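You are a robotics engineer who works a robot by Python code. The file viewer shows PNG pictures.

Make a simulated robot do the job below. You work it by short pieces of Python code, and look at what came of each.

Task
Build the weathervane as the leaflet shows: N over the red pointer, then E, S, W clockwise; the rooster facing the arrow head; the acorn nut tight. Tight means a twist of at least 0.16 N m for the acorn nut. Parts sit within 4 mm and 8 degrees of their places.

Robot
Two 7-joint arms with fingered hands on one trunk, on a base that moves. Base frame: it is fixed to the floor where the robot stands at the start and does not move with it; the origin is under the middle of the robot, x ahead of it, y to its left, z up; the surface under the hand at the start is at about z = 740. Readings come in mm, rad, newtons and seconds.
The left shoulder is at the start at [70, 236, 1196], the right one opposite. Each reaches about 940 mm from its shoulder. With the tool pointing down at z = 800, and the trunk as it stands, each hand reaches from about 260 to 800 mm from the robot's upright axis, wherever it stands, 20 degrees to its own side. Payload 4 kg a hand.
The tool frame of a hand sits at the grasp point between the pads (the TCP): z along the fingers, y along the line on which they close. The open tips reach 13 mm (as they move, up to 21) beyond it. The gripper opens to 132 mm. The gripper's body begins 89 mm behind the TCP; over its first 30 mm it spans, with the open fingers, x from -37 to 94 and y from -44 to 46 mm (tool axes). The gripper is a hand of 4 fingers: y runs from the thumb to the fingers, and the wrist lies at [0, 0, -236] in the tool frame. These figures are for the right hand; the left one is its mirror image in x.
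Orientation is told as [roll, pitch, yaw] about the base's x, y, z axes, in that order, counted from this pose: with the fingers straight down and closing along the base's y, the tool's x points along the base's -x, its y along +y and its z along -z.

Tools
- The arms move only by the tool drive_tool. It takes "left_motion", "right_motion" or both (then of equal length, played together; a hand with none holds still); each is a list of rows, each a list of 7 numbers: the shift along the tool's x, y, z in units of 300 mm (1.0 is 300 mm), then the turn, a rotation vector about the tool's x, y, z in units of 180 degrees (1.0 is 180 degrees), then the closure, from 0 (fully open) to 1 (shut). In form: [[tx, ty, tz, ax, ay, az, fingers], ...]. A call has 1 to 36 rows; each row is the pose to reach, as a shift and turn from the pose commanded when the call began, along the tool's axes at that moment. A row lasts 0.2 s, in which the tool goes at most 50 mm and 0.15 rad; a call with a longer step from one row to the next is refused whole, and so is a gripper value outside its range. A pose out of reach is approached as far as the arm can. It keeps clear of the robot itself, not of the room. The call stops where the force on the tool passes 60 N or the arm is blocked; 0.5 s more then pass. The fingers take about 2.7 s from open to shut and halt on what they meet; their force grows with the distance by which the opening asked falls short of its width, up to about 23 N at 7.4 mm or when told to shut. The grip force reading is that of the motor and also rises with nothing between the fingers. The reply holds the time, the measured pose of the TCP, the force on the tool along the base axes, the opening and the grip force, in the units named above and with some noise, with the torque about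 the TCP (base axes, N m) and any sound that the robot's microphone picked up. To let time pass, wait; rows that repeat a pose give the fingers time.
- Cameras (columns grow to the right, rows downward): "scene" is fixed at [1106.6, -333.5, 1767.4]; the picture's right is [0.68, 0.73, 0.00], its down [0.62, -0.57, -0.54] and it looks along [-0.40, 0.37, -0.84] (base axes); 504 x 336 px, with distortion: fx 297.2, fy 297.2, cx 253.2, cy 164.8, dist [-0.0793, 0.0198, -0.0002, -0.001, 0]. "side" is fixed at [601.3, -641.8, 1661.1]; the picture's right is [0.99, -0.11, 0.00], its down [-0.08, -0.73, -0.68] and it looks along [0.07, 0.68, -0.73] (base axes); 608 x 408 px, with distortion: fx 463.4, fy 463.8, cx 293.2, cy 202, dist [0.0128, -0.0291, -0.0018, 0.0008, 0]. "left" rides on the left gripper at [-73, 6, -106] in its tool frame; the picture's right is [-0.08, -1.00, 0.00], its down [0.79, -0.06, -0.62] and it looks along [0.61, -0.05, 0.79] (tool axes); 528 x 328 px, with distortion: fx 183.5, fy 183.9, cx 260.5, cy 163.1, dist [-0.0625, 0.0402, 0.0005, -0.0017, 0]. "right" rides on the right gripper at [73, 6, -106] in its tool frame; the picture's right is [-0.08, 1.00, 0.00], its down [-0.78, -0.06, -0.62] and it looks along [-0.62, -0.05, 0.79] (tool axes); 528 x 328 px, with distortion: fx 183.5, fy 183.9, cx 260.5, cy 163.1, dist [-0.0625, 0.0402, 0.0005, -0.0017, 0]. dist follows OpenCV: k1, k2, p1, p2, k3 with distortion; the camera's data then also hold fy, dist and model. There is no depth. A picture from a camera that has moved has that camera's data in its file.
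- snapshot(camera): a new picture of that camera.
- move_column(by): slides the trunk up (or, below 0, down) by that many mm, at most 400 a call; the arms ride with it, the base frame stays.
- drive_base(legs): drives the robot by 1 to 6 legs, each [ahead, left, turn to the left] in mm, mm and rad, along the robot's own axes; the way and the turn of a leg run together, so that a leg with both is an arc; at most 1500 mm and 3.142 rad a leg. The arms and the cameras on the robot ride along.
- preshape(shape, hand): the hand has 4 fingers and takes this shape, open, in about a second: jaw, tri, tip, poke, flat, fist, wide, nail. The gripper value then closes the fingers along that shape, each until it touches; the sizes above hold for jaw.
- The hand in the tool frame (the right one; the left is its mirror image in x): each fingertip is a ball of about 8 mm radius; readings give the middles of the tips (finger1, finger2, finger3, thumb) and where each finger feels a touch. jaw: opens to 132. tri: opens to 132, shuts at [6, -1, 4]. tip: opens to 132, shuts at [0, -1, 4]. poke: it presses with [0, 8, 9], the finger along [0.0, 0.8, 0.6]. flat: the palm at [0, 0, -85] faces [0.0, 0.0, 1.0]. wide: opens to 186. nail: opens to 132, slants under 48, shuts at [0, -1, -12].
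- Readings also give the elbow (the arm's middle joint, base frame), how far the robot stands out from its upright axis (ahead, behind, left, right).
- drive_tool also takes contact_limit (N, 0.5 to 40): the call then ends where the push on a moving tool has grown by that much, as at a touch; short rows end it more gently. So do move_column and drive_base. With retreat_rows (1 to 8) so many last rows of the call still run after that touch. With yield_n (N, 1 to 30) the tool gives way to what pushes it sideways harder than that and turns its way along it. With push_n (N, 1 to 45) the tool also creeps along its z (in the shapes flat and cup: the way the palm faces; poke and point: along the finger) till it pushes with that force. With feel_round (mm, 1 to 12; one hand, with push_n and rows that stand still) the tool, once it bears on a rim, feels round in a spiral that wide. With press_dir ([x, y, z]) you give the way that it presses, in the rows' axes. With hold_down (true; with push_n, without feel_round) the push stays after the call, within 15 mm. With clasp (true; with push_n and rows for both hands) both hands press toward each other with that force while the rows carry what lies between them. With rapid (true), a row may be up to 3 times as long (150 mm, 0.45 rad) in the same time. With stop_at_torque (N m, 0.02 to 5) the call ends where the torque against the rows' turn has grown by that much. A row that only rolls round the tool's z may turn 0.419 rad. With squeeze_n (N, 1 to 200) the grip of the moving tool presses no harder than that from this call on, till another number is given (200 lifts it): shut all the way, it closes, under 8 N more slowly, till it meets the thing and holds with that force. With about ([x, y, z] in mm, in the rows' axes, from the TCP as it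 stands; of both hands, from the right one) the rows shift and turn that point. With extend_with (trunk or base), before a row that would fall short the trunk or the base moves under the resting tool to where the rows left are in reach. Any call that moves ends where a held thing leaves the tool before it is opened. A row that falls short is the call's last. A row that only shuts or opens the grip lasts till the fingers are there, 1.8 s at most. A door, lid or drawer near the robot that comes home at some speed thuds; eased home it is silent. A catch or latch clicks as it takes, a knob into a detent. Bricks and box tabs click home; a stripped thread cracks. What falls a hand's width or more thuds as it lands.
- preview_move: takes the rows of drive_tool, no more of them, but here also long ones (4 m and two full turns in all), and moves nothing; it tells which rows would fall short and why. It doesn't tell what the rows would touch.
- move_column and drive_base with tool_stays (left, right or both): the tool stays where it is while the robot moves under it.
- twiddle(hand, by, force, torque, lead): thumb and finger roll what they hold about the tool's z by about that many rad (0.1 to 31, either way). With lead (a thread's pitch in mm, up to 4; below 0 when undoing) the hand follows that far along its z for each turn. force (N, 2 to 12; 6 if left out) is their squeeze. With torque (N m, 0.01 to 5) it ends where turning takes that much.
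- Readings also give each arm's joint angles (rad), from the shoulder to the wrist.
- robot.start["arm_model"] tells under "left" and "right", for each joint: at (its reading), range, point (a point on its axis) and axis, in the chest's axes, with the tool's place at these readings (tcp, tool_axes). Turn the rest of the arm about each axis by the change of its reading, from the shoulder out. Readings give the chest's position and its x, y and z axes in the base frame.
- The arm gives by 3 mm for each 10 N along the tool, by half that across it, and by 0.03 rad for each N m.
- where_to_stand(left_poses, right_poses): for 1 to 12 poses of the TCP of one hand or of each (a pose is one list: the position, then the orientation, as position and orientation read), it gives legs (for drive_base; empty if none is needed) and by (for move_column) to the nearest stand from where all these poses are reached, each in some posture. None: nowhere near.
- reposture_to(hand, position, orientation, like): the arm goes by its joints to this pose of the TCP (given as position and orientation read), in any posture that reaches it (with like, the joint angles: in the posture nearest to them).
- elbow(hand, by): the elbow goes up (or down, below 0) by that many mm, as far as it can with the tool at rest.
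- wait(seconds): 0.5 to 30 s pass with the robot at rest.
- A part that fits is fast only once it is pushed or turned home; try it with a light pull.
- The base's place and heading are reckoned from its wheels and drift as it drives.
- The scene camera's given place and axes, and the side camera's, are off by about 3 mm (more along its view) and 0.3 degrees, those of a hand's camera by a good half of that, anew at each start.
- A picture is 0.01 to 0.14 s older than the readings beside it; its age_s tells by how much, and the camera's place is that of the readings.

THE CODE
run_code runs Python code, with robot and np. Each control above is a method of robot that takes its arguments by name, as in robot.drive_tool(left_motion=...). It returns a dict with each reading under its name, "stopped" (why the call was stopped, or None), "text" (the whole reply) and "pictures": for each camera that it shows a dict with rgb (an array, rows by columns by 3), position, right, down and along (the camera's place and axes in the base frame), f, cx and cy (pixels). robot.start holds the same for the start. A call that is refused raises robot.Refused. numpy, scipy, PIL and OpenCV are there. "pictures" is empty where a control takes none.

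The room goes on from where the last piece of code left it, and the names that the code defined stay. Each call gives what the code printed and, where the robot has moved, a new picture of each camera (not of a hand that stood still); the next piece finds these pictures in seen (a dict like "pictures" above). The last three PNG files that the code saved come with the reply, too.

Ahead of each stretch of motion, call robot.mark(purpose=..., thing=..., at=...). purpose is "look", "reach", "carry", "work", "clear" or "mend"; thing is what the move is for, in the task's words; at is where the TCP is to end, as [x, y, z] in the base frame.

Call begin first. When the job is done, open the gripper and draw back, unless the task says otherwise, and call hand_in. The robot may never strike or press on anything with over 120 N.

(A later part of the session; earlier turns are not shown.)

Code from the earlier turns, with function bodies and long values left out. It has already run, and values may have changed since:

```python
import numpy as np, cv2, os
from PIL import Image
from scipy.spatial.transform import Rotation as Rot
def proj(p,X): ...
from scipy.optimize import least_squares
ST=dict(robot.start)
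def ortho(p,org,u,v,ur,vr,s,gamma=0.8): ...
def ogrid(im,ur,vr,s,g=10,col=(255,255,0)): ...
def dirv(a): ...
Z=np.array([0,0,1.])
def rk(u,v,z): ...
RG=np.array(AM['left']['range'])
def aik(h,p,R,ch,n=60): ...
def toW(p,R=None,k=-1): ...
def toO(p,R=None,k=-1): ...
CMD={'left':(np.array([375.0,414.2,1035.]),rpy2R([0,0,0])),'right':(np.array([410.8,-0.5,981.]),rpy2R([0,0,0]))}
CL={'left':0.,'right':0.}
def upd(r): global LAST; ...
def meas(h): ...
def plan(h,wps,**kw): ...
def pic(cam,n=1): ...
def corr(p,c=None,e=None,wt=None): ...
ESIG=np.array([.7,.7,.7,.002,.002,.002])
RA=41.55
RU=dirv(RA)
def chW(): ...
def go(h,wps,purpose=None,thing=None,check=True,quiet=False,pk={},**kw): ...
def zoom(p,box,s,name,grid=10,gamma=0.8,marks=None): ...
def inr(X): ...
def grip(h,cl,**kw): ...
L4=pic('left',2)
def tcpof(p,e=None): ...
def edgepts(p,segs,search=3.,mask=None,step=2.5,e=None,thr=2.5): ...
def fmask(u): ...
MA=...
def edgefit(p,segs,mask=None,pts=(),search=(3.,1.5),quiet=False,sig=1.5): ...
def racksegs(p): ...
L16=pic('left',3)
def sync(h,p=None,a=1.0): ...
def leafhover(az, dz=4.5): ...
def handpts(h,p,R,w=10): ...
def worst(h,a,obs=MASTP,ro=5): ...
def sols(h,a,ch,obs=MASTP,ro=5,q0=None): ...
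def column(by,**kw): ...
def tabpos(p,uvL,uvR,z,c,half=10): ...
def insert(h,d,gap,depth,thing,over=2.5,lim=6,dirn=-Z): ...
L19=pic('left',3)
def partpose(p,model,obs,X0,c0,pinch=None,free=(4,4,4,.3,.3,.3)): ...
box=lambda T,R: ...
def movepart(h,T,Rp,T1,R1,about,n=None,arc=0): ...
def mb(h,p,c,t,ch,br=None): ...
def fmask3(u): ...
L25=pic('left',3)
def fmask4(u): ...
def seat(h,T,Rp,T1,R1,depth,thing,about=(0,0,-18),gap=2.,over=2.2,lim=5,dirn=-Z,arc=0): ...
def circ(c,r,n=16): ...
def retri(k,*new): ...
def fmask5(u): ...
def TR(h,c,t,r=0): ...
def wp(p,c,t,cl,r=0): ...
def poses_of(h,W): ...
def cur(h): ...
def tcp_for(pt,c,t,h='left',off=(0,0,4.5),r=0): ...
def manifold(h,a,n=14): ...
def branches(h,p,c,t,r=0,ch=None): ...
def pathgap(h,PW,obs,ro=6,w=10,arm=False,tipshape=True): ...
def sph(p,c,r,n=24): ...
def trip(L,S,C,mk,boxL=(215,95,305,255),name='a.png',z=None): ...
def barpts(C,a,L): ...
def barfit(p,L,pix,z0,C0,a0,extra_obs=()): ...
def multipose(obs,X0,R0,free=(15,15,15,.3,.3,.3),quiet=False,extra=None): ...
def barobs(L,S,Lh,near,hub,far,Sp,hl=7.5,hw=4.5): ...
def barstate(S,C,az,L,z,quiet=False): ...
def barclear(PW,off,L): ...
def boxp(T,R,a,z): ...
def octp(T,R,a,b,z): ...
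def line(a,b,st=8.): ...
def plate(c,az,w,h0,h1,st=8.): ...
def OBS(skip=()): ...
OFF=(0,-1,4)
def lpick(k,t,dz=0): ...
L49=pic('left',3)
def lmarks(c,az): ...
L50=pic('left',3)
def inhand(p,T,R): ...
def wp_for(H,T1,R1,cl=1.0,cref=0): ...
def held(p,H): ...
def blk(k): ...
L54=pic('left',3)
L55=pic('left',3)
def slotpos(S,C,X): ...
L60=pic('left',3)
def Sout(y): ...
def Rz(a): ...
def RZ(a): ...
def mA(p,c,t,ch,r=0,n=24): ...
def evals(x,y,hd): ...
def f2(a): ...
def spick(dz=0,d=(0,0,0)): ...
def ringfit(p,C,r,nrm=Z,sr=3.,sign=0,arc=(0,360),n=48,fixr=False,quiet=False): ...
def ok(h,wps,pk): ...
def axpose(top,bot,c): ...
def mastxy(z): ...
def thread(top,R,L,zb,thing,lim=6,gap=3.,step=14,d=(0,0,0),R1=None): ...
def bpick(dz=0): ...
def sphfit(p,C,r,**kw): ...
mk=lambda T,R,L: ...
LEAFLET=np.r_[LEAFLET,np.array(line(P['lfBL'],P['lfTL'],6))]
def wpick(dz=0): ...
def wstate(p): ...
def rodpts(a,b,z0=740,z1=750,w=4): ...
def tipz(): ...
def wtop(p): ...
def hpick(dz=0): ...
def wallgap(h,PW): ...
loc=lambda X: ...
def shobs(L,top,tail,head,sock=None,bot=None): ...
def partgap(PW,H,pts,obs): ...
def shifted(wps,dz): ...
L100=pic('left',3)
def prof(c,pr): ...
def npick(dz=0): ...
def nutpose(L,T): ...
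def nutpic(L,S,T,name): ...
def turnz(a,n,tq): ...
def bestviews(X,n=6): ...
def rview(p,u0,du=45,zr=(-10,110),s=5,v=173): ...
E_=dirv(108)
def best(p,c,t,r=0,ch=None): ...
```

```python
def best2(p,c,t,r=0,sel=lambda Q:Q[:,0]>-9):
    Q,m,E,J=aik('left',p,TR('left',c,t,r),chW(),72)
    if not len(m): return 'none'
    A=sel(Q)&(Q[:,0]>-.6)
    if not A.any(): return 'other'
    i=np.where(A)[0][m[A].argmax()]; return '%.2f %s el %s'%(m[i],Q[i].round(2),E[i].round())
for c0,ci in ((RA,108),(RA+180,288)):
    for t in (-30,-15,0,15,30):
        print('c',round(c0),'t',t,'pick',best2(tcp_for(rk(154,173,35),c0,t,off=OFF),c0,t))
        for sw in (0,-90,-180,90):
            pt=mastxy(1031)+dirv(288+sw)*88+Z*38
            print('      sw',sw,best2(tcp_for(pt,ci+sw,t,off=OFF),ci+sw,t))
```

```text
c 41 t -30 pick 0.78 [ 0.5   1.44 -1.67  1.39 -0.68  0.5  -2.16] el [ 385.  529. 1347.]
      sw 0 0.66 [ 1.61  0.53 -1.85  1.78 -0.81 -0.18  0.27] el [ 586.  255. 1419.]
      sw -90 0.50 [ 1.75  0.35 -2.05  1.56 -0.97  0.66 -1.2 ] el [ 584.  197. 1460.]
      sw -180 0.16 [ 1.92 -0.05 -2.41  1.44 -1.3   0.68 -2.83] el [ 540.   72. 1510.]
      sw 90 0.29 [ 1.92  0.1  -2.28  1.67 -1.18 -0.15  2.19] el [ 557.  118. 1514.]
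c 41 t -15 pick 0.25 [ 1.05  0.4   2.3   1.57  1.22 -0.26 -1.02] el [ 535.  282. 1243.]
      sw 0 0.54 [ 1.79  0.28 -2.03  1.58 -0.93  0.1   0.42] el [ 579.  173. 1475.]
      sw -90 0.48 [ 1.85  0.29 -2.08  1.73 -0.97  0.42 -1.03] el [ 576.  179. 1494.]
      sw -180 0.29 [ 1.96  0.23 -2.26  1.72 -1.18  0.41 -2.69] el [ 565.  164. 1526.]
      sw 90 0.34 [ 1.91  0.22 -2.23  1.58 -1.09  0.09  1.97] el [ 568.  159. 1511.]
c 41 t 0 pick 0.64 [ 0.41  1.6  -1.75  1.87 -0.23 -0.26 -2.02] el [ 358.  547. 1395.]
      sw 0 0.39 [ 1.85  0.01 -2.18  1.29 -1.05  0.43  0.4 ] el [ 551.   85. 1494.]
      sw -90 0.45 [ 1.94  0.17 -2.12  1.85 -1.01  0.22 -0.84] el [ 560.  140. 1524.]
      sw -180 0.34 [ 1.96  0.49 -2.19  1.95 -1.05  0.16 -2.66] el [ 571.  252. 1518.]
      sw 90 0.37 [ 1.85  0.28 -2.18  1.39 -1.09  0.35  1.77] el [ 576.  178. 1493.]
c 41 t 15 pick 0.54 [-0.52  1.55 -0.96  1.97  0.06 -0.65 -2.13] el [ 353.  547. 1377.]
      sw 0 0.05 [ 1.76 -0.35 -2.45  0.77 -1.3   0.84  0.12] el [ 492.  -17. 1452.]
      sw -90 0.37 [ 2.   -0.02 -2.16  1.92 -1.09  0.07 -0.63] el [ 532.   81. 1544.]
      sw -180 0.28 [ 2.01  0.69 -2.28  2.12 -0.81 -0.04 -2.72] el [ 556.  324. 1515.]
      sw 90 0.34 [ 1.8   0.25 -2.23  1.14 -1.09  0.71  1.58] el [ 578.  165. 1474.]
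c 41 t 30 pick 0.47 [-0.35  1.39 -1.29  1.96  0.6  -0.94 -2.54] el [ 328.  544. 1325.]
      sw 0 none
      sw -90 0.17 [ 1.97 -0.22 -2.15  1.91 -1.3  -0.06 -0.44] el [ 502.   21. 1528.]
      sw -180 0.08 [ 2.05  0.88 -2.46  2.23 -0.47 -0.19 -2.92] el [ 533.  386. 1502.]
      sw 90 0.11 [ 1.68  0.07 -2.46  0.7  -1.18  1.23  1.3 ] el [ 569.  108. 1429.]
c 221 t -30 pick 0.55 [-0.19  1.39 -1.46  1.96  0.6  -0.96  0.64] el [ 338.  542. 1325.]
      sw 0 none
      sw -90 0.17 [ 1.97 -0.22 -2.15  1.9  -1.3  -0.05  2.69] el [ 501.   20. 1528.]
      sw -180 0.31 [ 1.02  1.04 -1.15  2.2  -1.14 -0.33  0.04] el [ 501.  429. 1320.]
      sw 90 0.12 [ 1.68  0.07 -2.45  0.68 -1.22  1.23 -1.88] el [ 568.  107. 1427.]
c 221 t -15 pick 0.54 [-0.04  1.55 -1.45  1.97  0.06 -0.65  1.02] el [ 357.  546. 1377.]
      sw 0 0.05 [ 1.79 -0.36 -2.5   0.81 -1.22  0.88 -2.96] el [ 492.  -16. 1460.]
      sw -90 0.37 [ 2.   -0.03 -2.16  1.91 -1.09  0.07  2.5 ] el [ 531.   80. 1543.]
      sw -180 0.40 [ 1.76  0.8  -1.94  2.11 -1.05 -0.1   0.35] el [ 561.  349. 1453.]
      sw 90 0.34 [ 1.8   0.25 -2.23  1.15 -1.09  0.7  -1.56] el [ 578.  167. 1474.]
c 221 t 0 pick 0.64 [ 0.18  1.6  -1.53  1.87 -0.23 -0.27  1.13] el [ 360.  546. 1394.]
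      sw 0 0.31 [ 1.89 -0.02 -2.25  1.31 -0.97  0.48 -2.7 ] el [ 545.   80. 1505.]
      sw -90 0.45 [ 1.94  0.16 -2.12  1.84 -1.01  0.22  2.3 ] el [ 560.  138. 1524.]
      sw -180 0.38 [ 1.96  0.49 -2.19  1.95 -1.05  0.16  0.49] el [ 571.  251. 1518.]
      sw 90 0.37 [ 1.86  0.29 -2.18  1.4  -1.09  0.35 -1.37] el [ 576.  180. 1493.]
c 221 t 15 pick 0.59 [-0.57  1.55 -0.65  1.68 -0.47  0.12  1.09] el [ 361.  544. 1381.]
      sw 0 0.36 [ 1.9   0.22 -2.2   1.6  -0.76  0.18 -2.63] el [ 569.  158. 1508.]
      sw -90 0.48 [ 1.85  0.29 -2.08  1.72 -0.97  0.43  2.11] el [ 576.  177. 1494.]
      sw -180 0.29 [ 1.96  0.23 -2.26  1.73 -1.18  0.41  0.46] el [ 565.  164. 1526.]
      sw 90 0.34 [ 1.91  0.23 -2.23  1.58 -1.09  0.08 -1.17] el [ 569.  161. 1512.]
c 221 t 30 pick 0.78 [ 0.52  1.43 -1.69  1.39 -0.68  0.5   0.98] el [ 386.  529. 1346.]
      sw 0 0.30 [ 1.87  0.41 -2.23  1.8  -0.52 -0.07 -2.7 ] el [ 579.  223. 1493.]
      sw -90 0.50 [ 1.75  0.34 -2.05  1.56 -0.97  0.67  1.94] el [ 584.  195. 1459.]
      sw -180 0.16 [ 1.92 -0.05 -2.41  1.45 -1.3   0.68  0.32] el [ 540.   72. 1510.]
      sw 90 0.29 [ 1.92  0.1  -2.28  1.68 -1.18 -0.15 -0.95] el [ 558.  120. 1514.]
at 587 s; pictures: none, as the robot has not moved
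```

```python
print(np.array(LEAFLET)[:,2].max(), [ (round(np.hypot(*(p[:2]-MA[:2]))),round(p[2])) for p in LEAFLET[LEAFLET[:,2]>950]][:40])
VAZ=108.
def VOBS(az=None):
    az=VAZ if az is None else az; d=dirv(az); T=mastxy(1035)
    o=line(T-Z*28-d*190,T-Z*28+d*168)+line(T-Z*10-d*75,T-Z*10-d*100)+line(T,T+Z*52)
    return np.array(o)
CH=RA+180
HP=rk(32.9,172.7,18)
cl0=1-44/132
g_h=wp(tcp_for(HP,CH,-15,off=OFF,r=3),CH,-15,cl0,3)
hov=np.array(g_h); hov[2]+=48
p0=cur('left'); print(p0)
wps=[wp(p0[:3]+Z*62,45,0,cl0),wp((600,110,1095),110,0,cl0),wp((430,345,965),185,-8,cl0,2),wp(hov[:3]+Z*60,CH,-15,cl0,3),list(hov)]
pk=dict(ease=2.5,blend=[35,90,90,35],v=44,w=7.8)
_cl=CL['left']; CL['left']=cl0
PW=plan('left',wps,**pk); print(ok('left',wps,pk)); CL['left']=_cl
print(pathgap('left',PW,np.r_[OBS(),VOBS()]))
print(pathgap('left',[g_h],OBS(skip=('head',))))
```

```text
1006.0015201586818 [(320, 953), (317, 953), (316, 953), (316, 953), (318, 953), (321, 953), (326, 953), (332, 953), (340, 953), (349, 953), (359, 953), (370, 953), (382, 952), (395, 952), (409, 952), (423, 952), (438, 952), (454, 952), (470, 952), (487, 952), (330, 971), (327, 971), (326, 971), (326, 971), (328, 971), (331, 971), (336, 970), (342, 970), (349, 970), (358, 970), (368, 970), (379, 970), (390, 970), (403, 970), (417, 970), (431, 970), (446, 970), (461, 970), (477, 970), (494, 970)]
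[ 6.20943141e+02 -8.46354481e+01  1.05120000e+03  3.66092546e+01
  1.14591788e-01  1.00000000e+00  1.14591330e-01]
(28, 'left hand would fall short: row 25, 26, 27, 28 (row 25: joint 1, 7 at its end (1 is at the shoulder); short by 10.0 mm and 1.85 ra')
[15, 15, 15, 17, 35, 59, 77, 75, 72, 69, 62, 58, 60, 70, 79, 94, 108, 124, 143, 148, 119, 93, 74, 50, 36, 17, 14, 14]
[55]
at 587 s; pictures: scene, side
```

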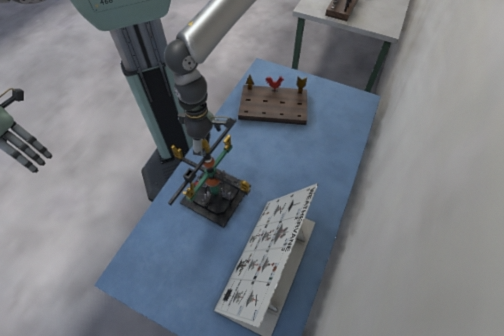

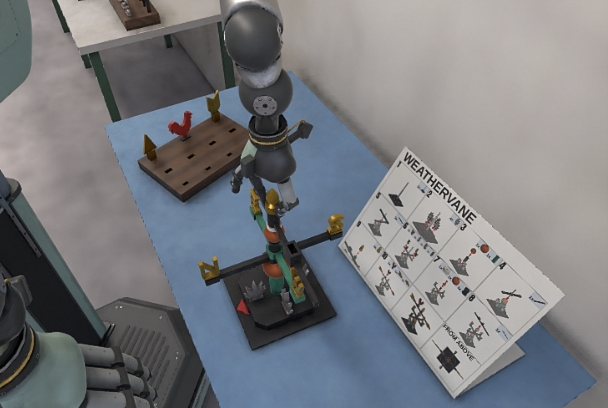

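```python
for t in (0,-5,-10,-15):
    for hh in (18,66,100,126):
        print(t,hh,best2(tcp_for(rk(33,173,hh),CH,t,off=OFF),CH,t,sel=lambda Q:Q[:,2]<0))
_cl=CL['left']; CL['left']=cl0
for t0 in (-15,-10,-5,0):
  for nm,mid in (('a',[wp((600,110,1075),110,0,cl0),wp((430,330,930),185,t0/2,cl0,2)]),('b',[wp((640,130,1075),110,0,cl0),wp((470,370,930),185,0,cl0,2)])):
    g_h=wp(tcp_for(HP,CH,t0,off=OFF,r=3),CH,t0,cl0,3); hov=np.array(g_h); hov[2]+=48
    wps=[wp(p0[:3]+Z*62,45,0,cl0)]+mid+[wp(hov[:3]+Z*45,CH,t0,cl0,3),list(hov)]
    print(t0,nm,ok('left',wps,pk), min(pathgap('left',plan('left',wps,**pk)[6:],np.r_[OBS(),VOBS()])))
CL['left']=_cl
```

```text
0 18 0.48 [-0.44  1.46 -1.07  2.03 -0.06 -0.57  1.04] el [ 339.  547. 1349.]
0 66 0.33 [-0.27  1.6  -1.28  2.18 -0.02 -0.58  1.08] el [ 358.  547. 1395.]
0 100 0.23 [ 0.83  1.74 -2.28  2.28 -0.14 -0.59  1.03] el [ 317.  560. 1425.]
0 126 0.16 [ 1.05  1.9  -2.38  2.35 -0.31 -0.59  0.99] el [ 265.  566. 1443.]
-5 18 0.46 [ 0.07  1.44 -1.68  2.06  0.1  -0.69  1.02] el [ 354.  540. 1339.]
-5 66 0.31 [-0.59  1.57 -1.02  2.21  0.1  -0.71  1.  ] el [ 353.  548. 1383.]
-5 100 0.21 [-0.42  1.67 -1.21  2.31  0.14 -0.72  1.01] el [ 366.  544. 1416.]
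-5 126 0.13 [-0.44  1.75 -1.22  2.38  0.19 -0.72  1.01] el [ 377.  539. 1441.]
-10 18 0.45 [ 0.16  1.39 -1.84  2.07  0.27 -0.81  0.94] el [ 357.  535. 1325.]
-10 66 0.29 [ 0.54  1.51 -2.24  2.22  0.31 -0.84  0.9 ] el [ 361.  543. 1366.]
-10 100 0.19 [ 0.17  1.61 -1.85  2.32  0.31 -0.84  0.84] el [ 350.  550. 1398.]
-10 126 0.12 [-0.6   1.69 -1.15  2.4   0.39 -0.84  0.85] el [ 373.  542. 1420.]
-15 18 0.45 [ 0.17  1.33 -1.93  2.06  0.47 -0.92  0.82] el [ 357.  529. 1305.]
-15 66 0.30 [ 0.18  1.44 -1.96  2.22  0.56 -0.94  0.71] el [ 354.  541. 1343.]
-15 100 0.19 [-0.52  1.53 -1.27  2.32  0.6  -0.94  0.61] el [ 341.  550. 1372.]
-15 126 other
-15 a (28, 'left hand would fall short: row 26, 27, 28 (row 26: joint 7 at its end (1 is at the shoulder); short by 10.0 mm and 1.99 rad; anot') 14
-15 b (28, 'left hand would fall short: row 26, 27, 28 (row 26: joint 7 at its end (1 is at the shoulder); short by 11.0 mm and 1.972 rad; ano') 14
-10 a (28, 'left hand would fall short: row 26, 27, 28 (row 26: joint 1, 7 at its end (1 is at the shoulder); short by 11.0 mm and 1.955 rad; ') 14
-10 b (28, 'left hand would fall short: row 26, 27, 28 (row 26: joint 1, 7 at its end (1 is at the shoulder); short by 13.0 mm and 1.937 rad; ') 14
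-5 a (28, 'left hand would fall short: row 26, 27, 28 (row 26: joint 7 at its end (1 is at the shoulder); short by 11.0 mm and 2.147 rad; ano') 14
-5 b (28, 'left hand would fall short: row 26, 27, 28 (row 26: joint 7 at its end (1 is at the shoulder); short by 13.0 mm and 2.147 rad; ano') 14
0 a (28, 'left hand would fall short: row 26, 27, 28 (row 26: joint 7 at its end (1 is at the shoulder); short by 12.0 mm and 2.199 rad; ano') 14
0 b (28, 'left hand would fall short: row 26, 27, 28 (row 26: joint 7 at its end (1 is at the shoulder); short by 13.0 mm and 2.199 rad; ano') 14
at 587 s; pictures: scene, side
```

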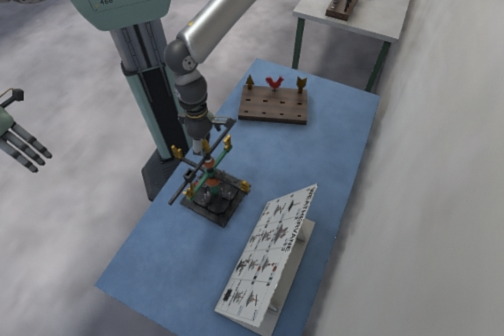

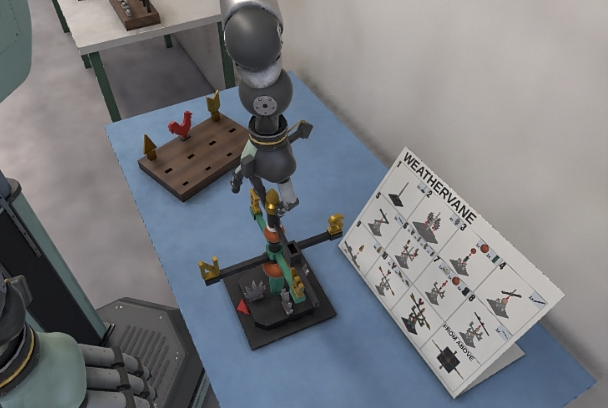

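```python
def rows_of(h,poses):
    p0,R0=CMD[h]; rows=[]; last=np.zeros(3)
    for p,R,cl in poses:
        p,R=toO(p,R); w=Rot.from_matrix(R0.T@R).as_rotvec(); a=np.linalg.norm(w)
        if a>1e-6:
            w2=w*(1-2*np.pi/a)
            if np.linalg.norm(w2-last)<np.linalg.norm(w-last): w=w2
        last=w
        rows.append([*map(float,R0.T@(p-p0)/300),*map(float,w/np.pi),float(np.clip(cl,0,1))])
    return rows
_cl=CL['left']; CL['left']=cl0
for t0 in (-15,-10,-5):
  for nm,mid in (('a',[wp((600,110,1075),110,0,cl0),wp((430,330,930),185,t0/2,cl0,2)]),):
    g_h=wp(tcp_for(HP,CH,t0,off=OFF,r=3),CH,t0,cl0,3); hov=np.array(g_h); hov[2]+=48
    wps=[wp(p0[:3]+Z*62,45,0,cl0)]+mid+[wp(hov[:3]+Z*45,CH,t0,cl0,3),list(hov)]
    print(t0,nm,ok('left',wps,pk), pathgap('left',plan('left',wps,**pk),np.r_[OBS(),VOBS()]))
CL['left']=_cl
```

```text
-15 a (28, 'every row is in reach') [15, 15, 14, 15, 33, 56, 67, 62, 57, 52, 44, 38, 41, 55, 67, 83, 97, 113, 133, 143, 112, 85, 63, 36, 19, 16, 14, 14]
-10 a (28, 'every row is in reach') [15, 15, 14, 15, 32, 56, 67, 62, 58, 52, 44, 38, 40, 54, 67, 83, 96, 112, 132, 145, 113, 86, 64, 36, 19, 16, 14, 14]
-5 a (28, 'every row is in reach') [15, 15, 14, 15, 32, 56, 67, 62, 58, 52, 44, 38, 40, 54, 66, 82, 96, 112, 131, 145, 114, 86, 64, 37, 19, 16, 14, 14]
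at 587 s; pictures: scene, side
```

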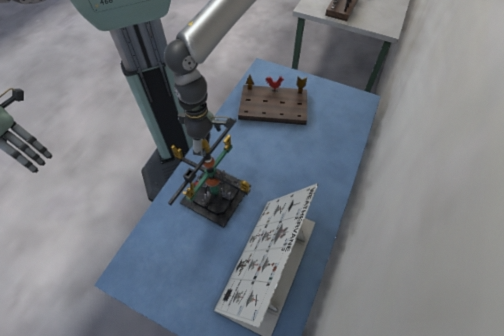

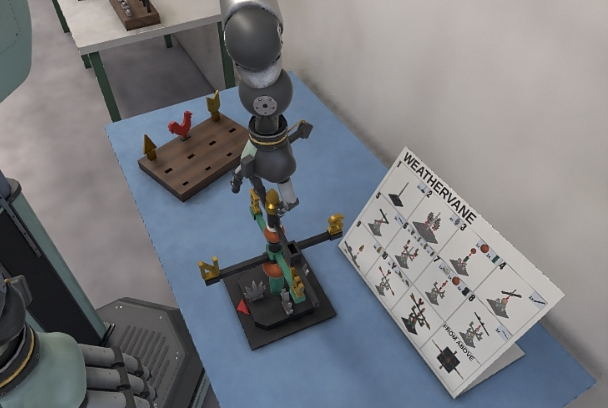

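```python
robot.mark(purpose='clear',thing='acorn nut',at=[float(a) for a in toO(p0[:3]+Z*62)])
grip('left',cl0)
t0=-15
g_h=wp(tcp_for(HP,CH,t0,off=OFF,r=3),CH,t0,cl0,3); hov=np.array(g_h); hov[2]+=48
wps=[wp(p0[:3]+Z*62,45,0,cl0),wp((600,110,1075),110,0,cl0),wp((430,330,930),185,t0/2,cl0,2),wp(hov[:3]+Z*45,CH,t0,cl0,3),list(hov)]
go('left',wps,'reach','arrow head',pk=pk)
print(ST['left_joint angles'],ST['chest position'],ST['robot x, y, heading'])
L109=pic('left',4); S109=pic('side',6)
edgefit(L109,racksegs(L109),fmask)
HM=[(a,b,c) for a in(-11,11) for b in(-8.5,8.5) for c in(0,24,32)]+[(a,b,32) for a in(-21,21) for b in(-3,3)]+[(0,-3,88),(0,3,88)]
zoom(L109,(180,60,340,260),5,'l109z.png',marks=proj(corr(L109),[rk(32.9+a,172.7+b,c) for a,b,c in HM]))
```

```text
left t=589.1 p [ 621.1  -84.7 1051.6] c,t 36.0 0.1 F [-0.7, -0.9, 0.1] T [0.01, 0.0, 0.01] w 43.7 g 0.0 stop: None
{'left_fingertips': [[-23.6, 101.5, -10.8], [-0.4, 29.1, 4.6], [23.8, 101.8, -10.7], [0.1, -32.4, 3.6]]} {}
left t=595.8 p [305.  383.5 839.8] c,t -139.1 -14.8 F [0.5, -1.3, 0.2] T [0.0, 0.01, 0.04] w 43.9 g 0.0 stop: None
[0.269, 1.426, -2.115, 2.197, 0.702, -0.873, 0.642] [97.7, 24.4, 1416.2] [94.8, 24.1, -0.35]
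  fit n 63 rms 0.13 e [-0.9  0.1  3.1] [-0.7 -0.2  0.1]
at 596 s; pictures: scene, left, side, l109z.png
```

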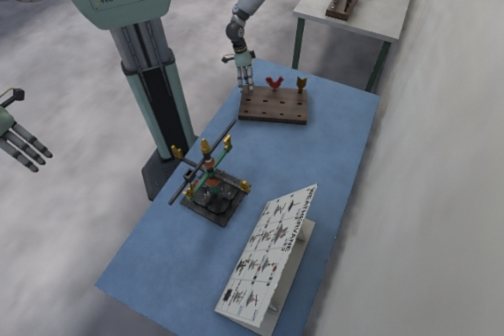

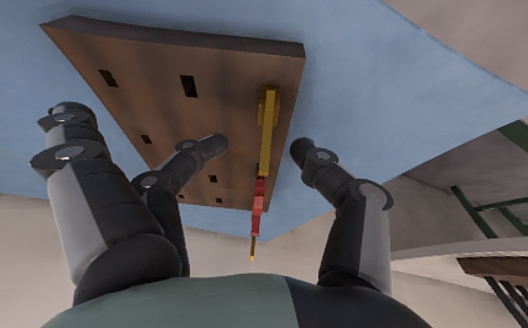

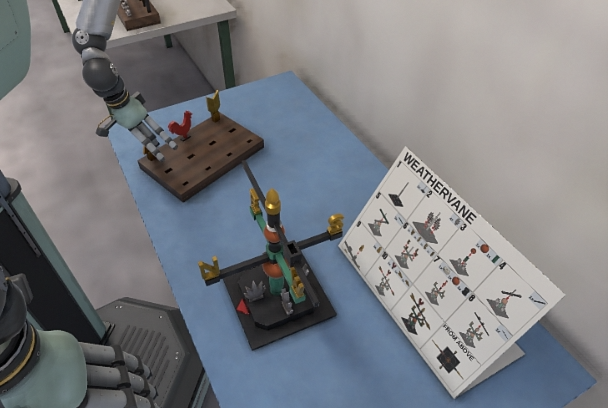

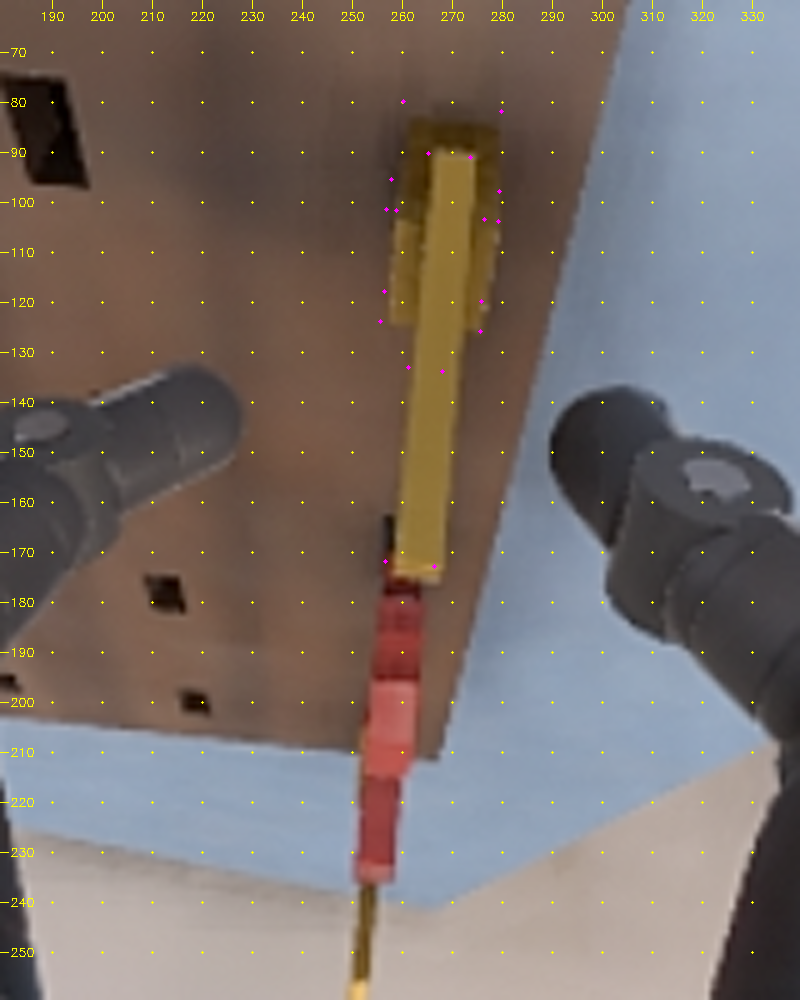

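```python
def o2p(p,u,z): return proj(corr(p),rk(u,173,z))[0]
names=['u0','v0','a','b','h0','h1','A','B','h2']
x0=np.array([33,173,11,8,0,32,21,3,88.])
def hp(x,k,su,sv):
    u0,v0,a,b,h0,h1,A,B,h2=x
    return {'bot':rk(u0+su*a,v0+sv*b,h0),'top':rk(u0+su*a,v0+sv*b,h1),'bl':rk(u0+su*A,v0+sv*B,h1),'tip':rk(u0+su*1.2,v0+sv*B,h2)}[k]
ob=[(L109,'bot',-1,-1,(261.3,83.3)),(L109,'bot',-1,1,(279.3,85.0)),(L109,'top',-1,-1,(258.8,103.6)),(L109,'top',-1,1,(278.3,105.5)),(L109,'top',1,-1,(257.2,124.2)),(L109,'top',1,1,(276,126)),
(L109,'bl',-1,-1,(266.2,89.5)),(L109,'bl',-1,1,(274.6,90.2)),(L109,'tip',-1,-1,(258.3,172.5)),(L109,'tip',1,1,(267.6,176.4)),
(L54,'bot',-1,-1,o2p(L54,19.5,-8.5)),(L54,'bot',1,-1,o2p(L54,40.8,-8.7)),(L54,'tip',-1,-1,o2p(L54,30.3,85.7)),(L54,'bl',1,-1,o2p(L54,52.5,27)),
(L55,'bl',-1,-1,o2p(L55,10.2,28)),(L55,'bl',1,-1,o2p(L55,52,28)),
(L25,'bl',-1,-1,o2p(L25,13.3,27.3)),(L25,'bl',1,-1,o2p(L25,57,27.3)),(L25,'bl',-1,1,o2p(L25,8,35)),(L25,'tip',-1,-1,o2p(L25,33,87.2)),(L25,'tip',-1,1,o2p(L25,27,90))]
def res(x): return np.concatenate([proj(corr(o[0]),hp(x,*o[1:4]))[0]-o[4] for o in ob])
s=least_squares(res,x0,loss='soft_l1'); print(dict(zip(names,s.x.round(1)))); print(res(s.x).reshape(-1,2).round(1).tolist())
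print('tcp cam',inr(tcpof(L109)[0]),'meas',inr(toW(*meas('left'))[0]),'cmd',inr(hov[:3]))
zoom(L109,(245,70,295,135),14,'l109y.png',gamma=.6,marks=proj(corr(L109),[hp(s.x,k,a,b) for k in('bot','top','bl') for a in(-1,1) for b in(-1,1)]))
```

```text
{'u0': np.float64(32.5), 'v0': np.float64(173.4), 'a': np.float64(9.2), 'b': np.float64(7.8), 'h0': np.float64(2.1), 'h1': np.float64(30.7), 'A': np.float64(20.7), 'B': np.float64(3.3), 'h2': np.float64(88.3)}
[[0.1, -0.6], [0.2, -0.4], [-0.2, -1.4], [0.7, -1.2], [0.2, -3.3], [-0.1, -3.1], [-0.4, -0.4], [0.4, -0.1], [-1.0, -1.7], [0.1, -2.3], [-0.6, -0.3], [-0.3, 1.5], [-1.1, 0.4], [-0.6, 0.0], [-0.6, 0.0], [-1.4, -0.9], [-1.0, 0.8], [-0.3, -0.1], [-0.5, 1.2], [-2.2, 0.3], [-0.3, 0.9]]
tcp cam [ 36.6 169.6  67.2] meas [ 34.  170.5  68.3] cmd [ 31.9 171.9  69.9]
at 596 s; pictures: l109y.png
```

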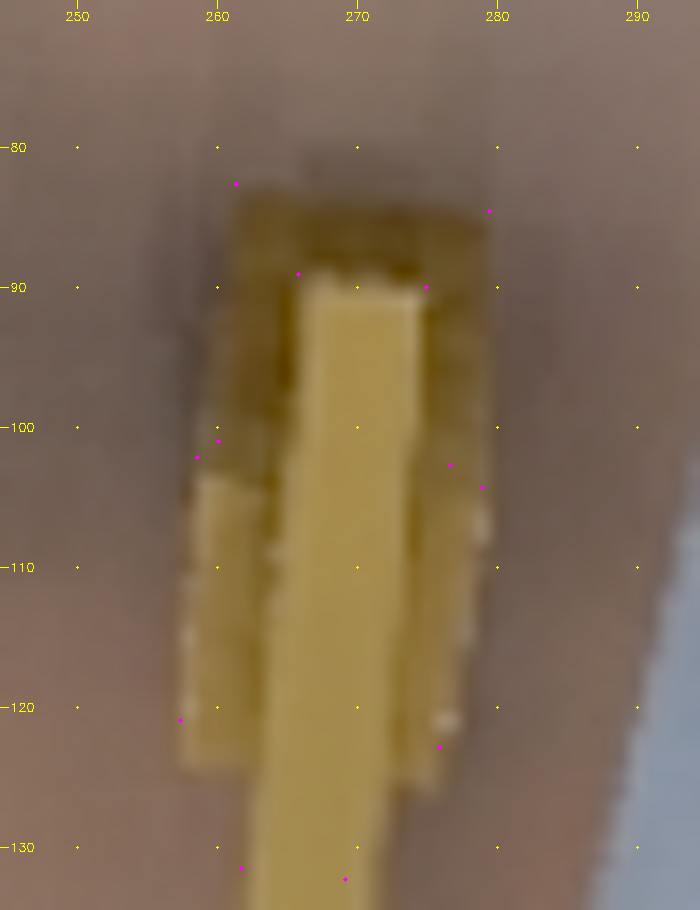

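```python
E9=edgepts(L109,racksegs(L109),1.5,fmask,e=L109['e']); X9=np.array([a[0] for a in E9]);U9=np.array([a[1] for a in E9]);N9=np.array([a[2] for a in E9])
def res(y):
    x=y[:9]; e=y[9:]; q=corr(L109,e=e)
    r=[(proj(q if o[0] is L109 else corr(o[0]),hp(x,*o[1:4]))[0]-o[4])/(.4 if o[0] is L109 else .7) for o in ob]
    r+=[((proj(q,X9)-U9)*N9).sum(1)/1.2,e/(ESIG*[1.5,1.5,1.5,1,1,1])]
    return np.concatenate(r)
s=least_squares(res,np.r_[x0,L109['e']],loss='soft_l1',x_scale=np.r_[np.ones(9),ESIG]); print({k:float(v) for k,v in zip(names,s.x.round(1))}, s.x[9:12].round(1),(s.x[12:]*1e3).round(1)); print(res(s.x)[:42].reshape(-1,2).round(1).tolist())
print('tcp cam',inr(tcpof(L109,s.x[9:])[0]),'meas',inr(toW(*meas('left'))[0]))
print(ESIG)
zoom(L109,(20,0,330,230),4,'l109x.png',gamma=.7,marks=proj(corr(L109),X9))
```

```text
{'u0': 32.4, 'v0': 173.3, 'a': 9.3, 'b': 7.7, 'h0': 1.9, 'h1': 30.7, 'A': 21.1, 'B': 3.2, 'h2': 88.3} [-0.8 -1.   3.6] [-1.9 -0.1 -3.5]
[[0.8, -0.6], [0.7, 0.1], [-0.2, -1.6], [1.7, -0.8], [0.5, -5.7], [-0.6, -5.2], [-0.3, 0.2], [1.0, 0.9], [-2.9, -0.3], [-0.8, -1.8], [-0.6, -0.2], [-0.2, 2.0], [-1.5, 0.8], [-1.0, -0.4], [-0.6, 0.8], [-2.4, -1.9], [-0.8, 0.4], [-0.5, 0.1], [-0.6, 0.9], [-2.9, 0.2], [-0.7, 1.1]]
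tcp cam [ 36.4 169.6  66.2] meas [ 34.  170.5  68.3]
[0.7   0.7   0.7   0.002 0.002 0.002]
at 596 s; pictures: l109x.png
```

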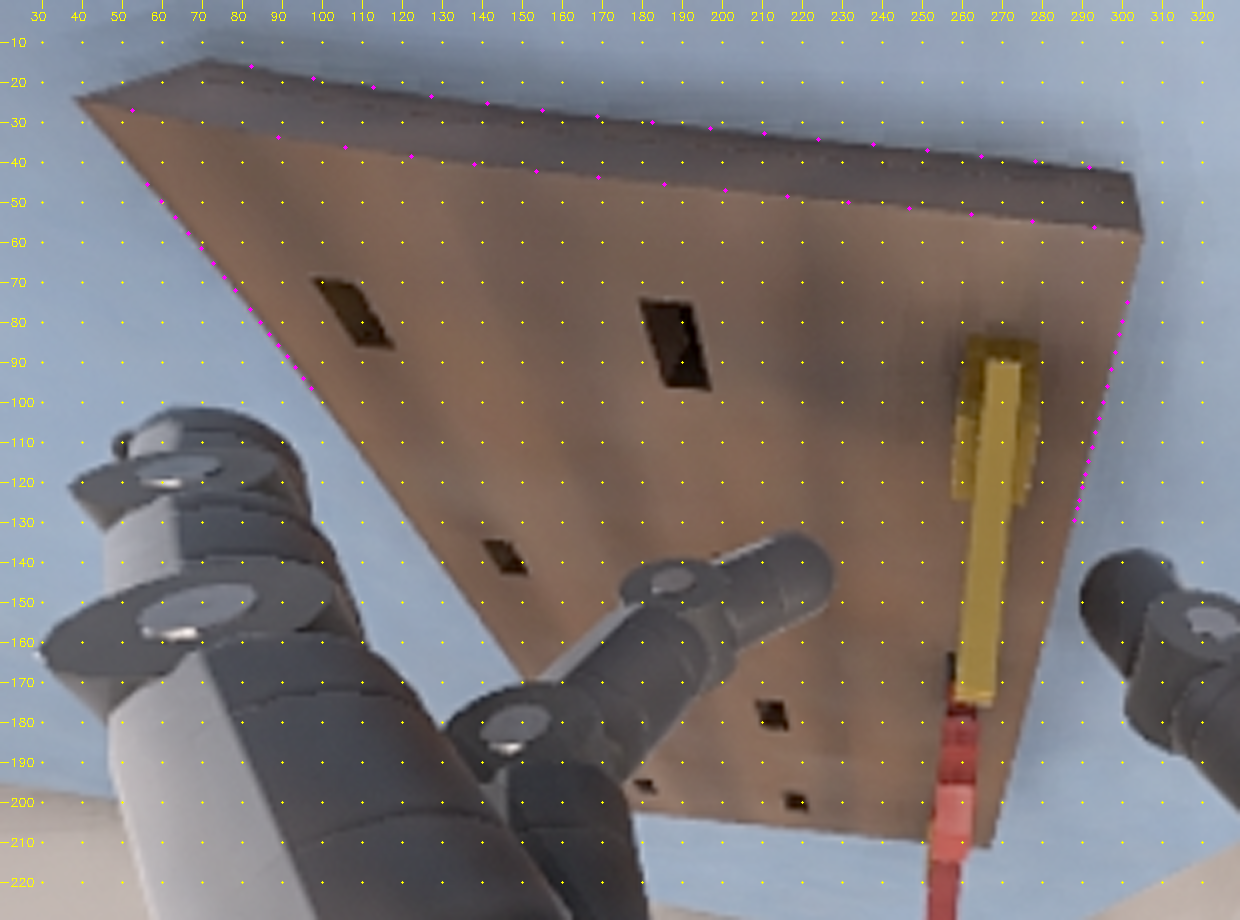

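```python
names=['u0','v0','a','b','h0','h1','A','B','h2','hb']
def hp(x,k,su,sv):
    u0,v0,a,b,h0,h1,A,B,h2,hb=x
    return {'bot':rk(u0+su*a,v0+sv*b,h0),'top':rk(u0+su*a,v0+sv*b,h1),'bl':rk(u0+su*A,v0+sv*B,hb),'tip':rk(u0+su*1.2,v0+sv*B,h2)}[k]
def res(y):
    x=y[:10]; e=y[10:]; q=corr(L109,e=e)
    r=[(proj(q if o[0] is L109 else corr(o[0]),hp(x,*o[1:4]))[0]-o[4])/(.4 if o[0] is L109 else .7) for o in ob]
    r+=[((proj(q,X9)-U9)*N9).sum(1)/1.2,e/(ESIG*[1.5,1.5,1.5,1,1,1])]
    return np.concatenate(r)
s=least_squares(res,np.r_[33,173,10,8,2,33,21,3,88.,30,L109['e']],loss='soft_l1',x_scale=np.r_[np.ones(10),ESIG]); print({k:float(v) for k,v in zip(names,s.x.round(1))}, s.x[10:13].round(1),(s.x[13:]*1e3).round(1)); print(res(s.x)[:42].reshape(-1,2).round(1).tolist())
print('tcp cam',inr(tcpof(L109,s.x[10:])[0]),'meas',inr(toW(*meas('left'))[0]))
HX=s.x[:10].copy(); L109['e']=s.x[10:].copy()
q=upd(robot.preview_move(left_motion=[[0,0,0,0,0,0,CL['left']]])) if False else None
print(inr(tcpof(pic('left',1),np.zeros(6))[0]))
```

```text
{'u0': 32.4, 'v0': 173.4, 'a': 10.0, 'b': 7.7, 'h0': 3.0, 'h1': 32.9, 'A': 20.7, 'B': 3.1, 'h2': 88.4, 'hb': 30.2} [-0.8 -0.8  3.4] [-1.9 -0.2 -2. ]
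[[0.9, -1.1], [0.8, -0.5], [-0.4, 0.1], [2.0, 0.9], [0.2, -0.7], [-0.9, -0.3], [0.2, -0.5], [0.7, 0.1], [-2.0, -0.9], [-0.6, -2.5], [-1.5, 1.0], [-1.7, 1.4], [-2.4, 0.9], [-0.3, 0.0], [-0.1, -0.3], [-0.8, -1.3], [-1.3, 0.3], [-0.3, -1.0], [-1.4, 0.8], [-2.2, 0.6], [-0.4, 1.5]]
tcp cam [ 36.5 169.6  66.5] meas [ 34.  170.5  68.3]
[ 34.  170.5  68.9]
at 596 s; pictures: none, as the robot has not moved
```

```python
sync('left',L109,a=.85)
HP=rk(32.4,173.4,20); cl1=1-30/132
g_h=wp(tcp_for(HP,CH,t0,off=OFF,r=3),CH,t0,cl1,3)
go('left',[g_h],'reach','arrow head',pk=dict(v=14,ease=2))
L110=pic('left',4)
edgefit(L110,racksegs(L110),fmask,pts=[])
pt,Rt=tcpof(L110); print('pinch cam',inr(pt+Rt@OFF),'meas',inr(toW(*meas('left'))[0]+Rt@OFF))
zoom(L110,(200,90,320,240),7,'l110z.png',gamma=.7,marks=proj(corr(L110),[hp(HX,k,a,b) for k in('bot','top','bl','tip') for a in(-1,1) for b in(-1,1)]))
```

```text
sync [ 4.2  1.  -2.8] [-6.3 -4.6 -8.8]
left t=597.5 p [299.7 384.3 796.4] c,t -138.8 -14.9 F [0.0, 1.6, 0.3] T [0.0, 0.02, -0.02] w 27.5 g 0.0 stop: None
  fit n 52 rms 0.35 e [-2.  -0.3  1.9] [-0.6 -0.5  0.7]
pinch cam [ 33.9 174.   19.8] meas [ 31.6 175.4  21. ]
at 597 s; pictures: scene, left, side, l110z.png
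```

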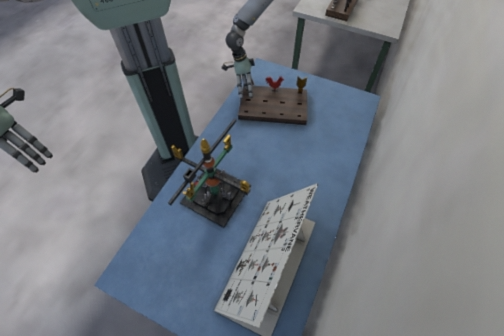

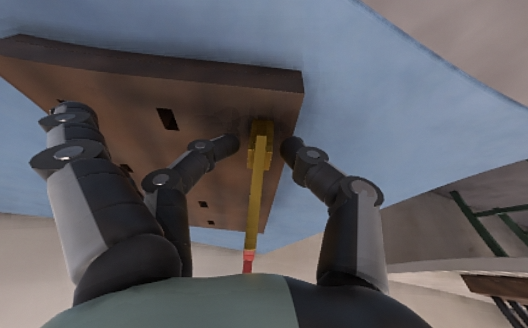

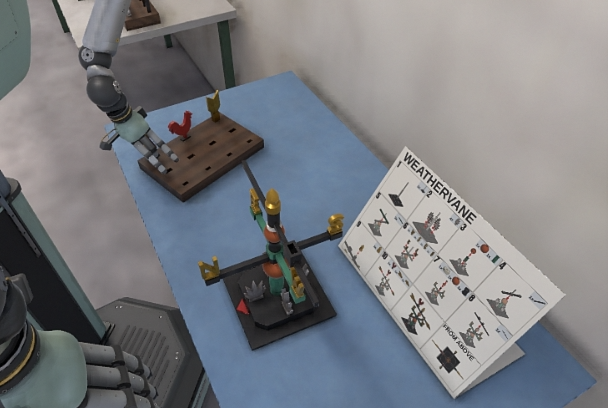

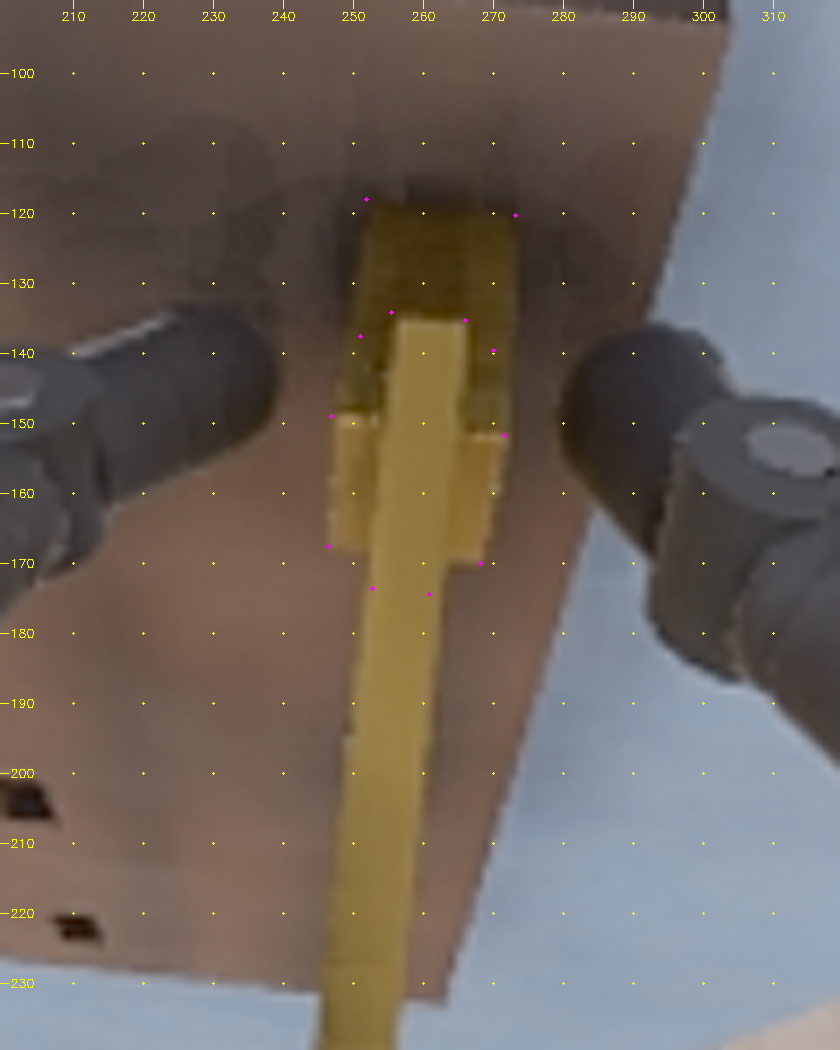

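```python
grip('left',1.0,squeeze_n=18)
L111=pic('left',6)
edgefit(L111,racksegs(L111),fmask,pts=[])
pt,Rt=tcpof(L111); print('pinch cam',inr(pt+Rt@OFF),'meas',inr(toW(*meas('left'))[0]+Rt@OFF))
zoom(L111,(225,105,295,260),7,'l111z.png',gamma=.6,marks=proj(corr(L111),[hp(HX,k,a,b) for k in('bot','top','bl','tip') for a in(-1,1) for b in(-1,1)]))
```

```text
left t=599.0 p [301.6 383.6 795.6] c,t -138.6 -14.9 F [0.2, 1.1, -0.6] T [0.01, 0.01, 0.0] w 10.2 g 18.1 stop: None
{'left_fingertips': [[-22.8, 93.2, -3.8], [0.0, 12.0, 5.0], [23.0, 87.3, -0.4], [-0.4, -14.7, 2.9]], 'left_touch': [None, [0.5, 8.1, 4.6], None, [0.6, -7.8, 3.4]]} {}
  fit n 24 rms 0.39 e [-1.9  0.2 -0.2] [ 0.4 -0.4 -0.5]
pinch cam [ 32.2 173.5  19.4] meas [ 32.6 173.6  20.2]
at 599 s; pictures: scene, left, side, l111z.png
```

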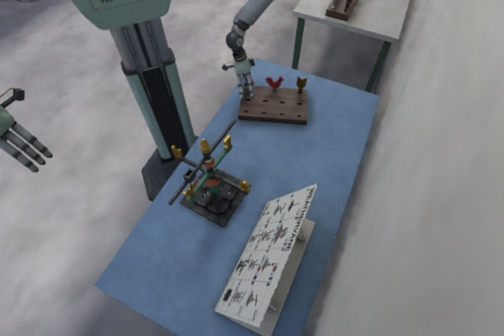

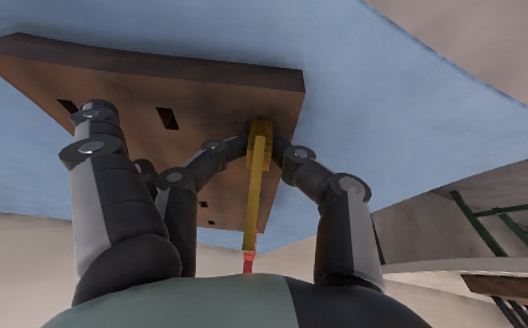

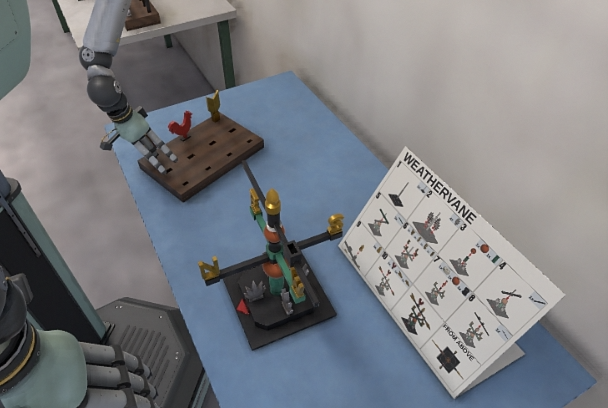

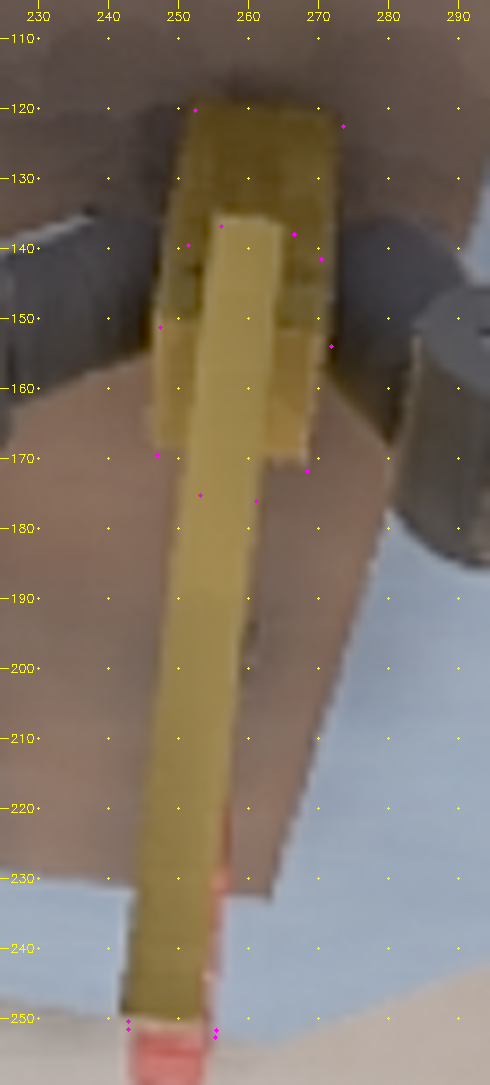

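```python
HMD={'b--':(-10,-7.7,0),'b-+':(-10,7.7,0),'t--':(-10,-7.7,29.9),'t-+':(-10,7.7,29.9),'t+-':(10,-7.7,29.9),'t++':(10,7.7,29.9),'l--':(-20.7,-3.1,27.2),'l-+':(-20.7,3.1,27.2),'p--':(-1.2,-3.1,85.4),'p-+':(-1.2,3.1,85.4)}
ob1={'b--':(251.5,118.7),'b-+':(272.6,120.8),'t--':(246.2,149.3),'t-+':(271,152.3),'t+-':(245.8,168.3),'t++':(267.8,170.5),'l--':(255,135),'l-+':(265,136),'p--':(241.6,249.5),'p-+':(254,250.5)}
L111['e']=L110['e'].copy()
Th,Rh=partpose(L111,HMD,ob1,rk(32.4,173.4,3),RA,free=(1.5,1.5,1.5,.02,.02,.03))
HH=inhand(L111,Th,Rh); print(HH[0].round(1),HH[1].round(3))
print(inr(Th))
# shaft pose from side + scene cameras
SC9=pic('scene',8)
def shaftpts(T,R): return np.array([(168.6,y,z) for y in(-3.5,3.5) for z in(-22.3,-34.3)]+[(-190.2,y,z) for y in(-3.5,3.5) for z in(-22.3,-34.3)]+[(x,y,-4) for x in(-72.4,-104.2) for y in(-10.2,10.2)])@R.T+T
T0=mastxy(1035); R0=RZ(108)
a=zoom(S109,(232,150,272,200),14,None,marks=proj(corr(S109),shaftpts(T0,R0)),gamma=.7); b=zoom(S109,(280,235,330,315),9,None,marks=proj(corr(S109),shaftpts(T0,R0)),gamma=.7)
c=zoom(SC9,(160,110,250,215),7,None,marks=proj(corr(SC9),shaftpts(T0,R0)),gamma=.7)
Image.fromarray(np.hstack([a[:700],b[:700],c[:700]])).save('sh109.png')
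```

```text
resid [[-0.1, -0.1], [0.0, 0.0], [0.0, 0.3], [-0.1, -0.1], [0.2, -0.0], [-0.1, 0.0], [-0.2, -0.1], [0.4, -0.0], [-0.2, -0.1], [0.2, 0.1]] sd [0.2 0.2 0.2] [0.3 0.3 0.4]
  rot deg (part axes) [ 0.  -0.1  0.2] pinch in part [ 1.2 -0.2 16.6]
[-5.4 -1.1 19.7] [[ 0.967  0.01   0.256]
 [-0.005 -0.998  0.06 ]
 [ 0.256 -0.059 -0.965]]
[ 32.6 172.5   1.4]
at 599 s; pictures: sh109.png
```

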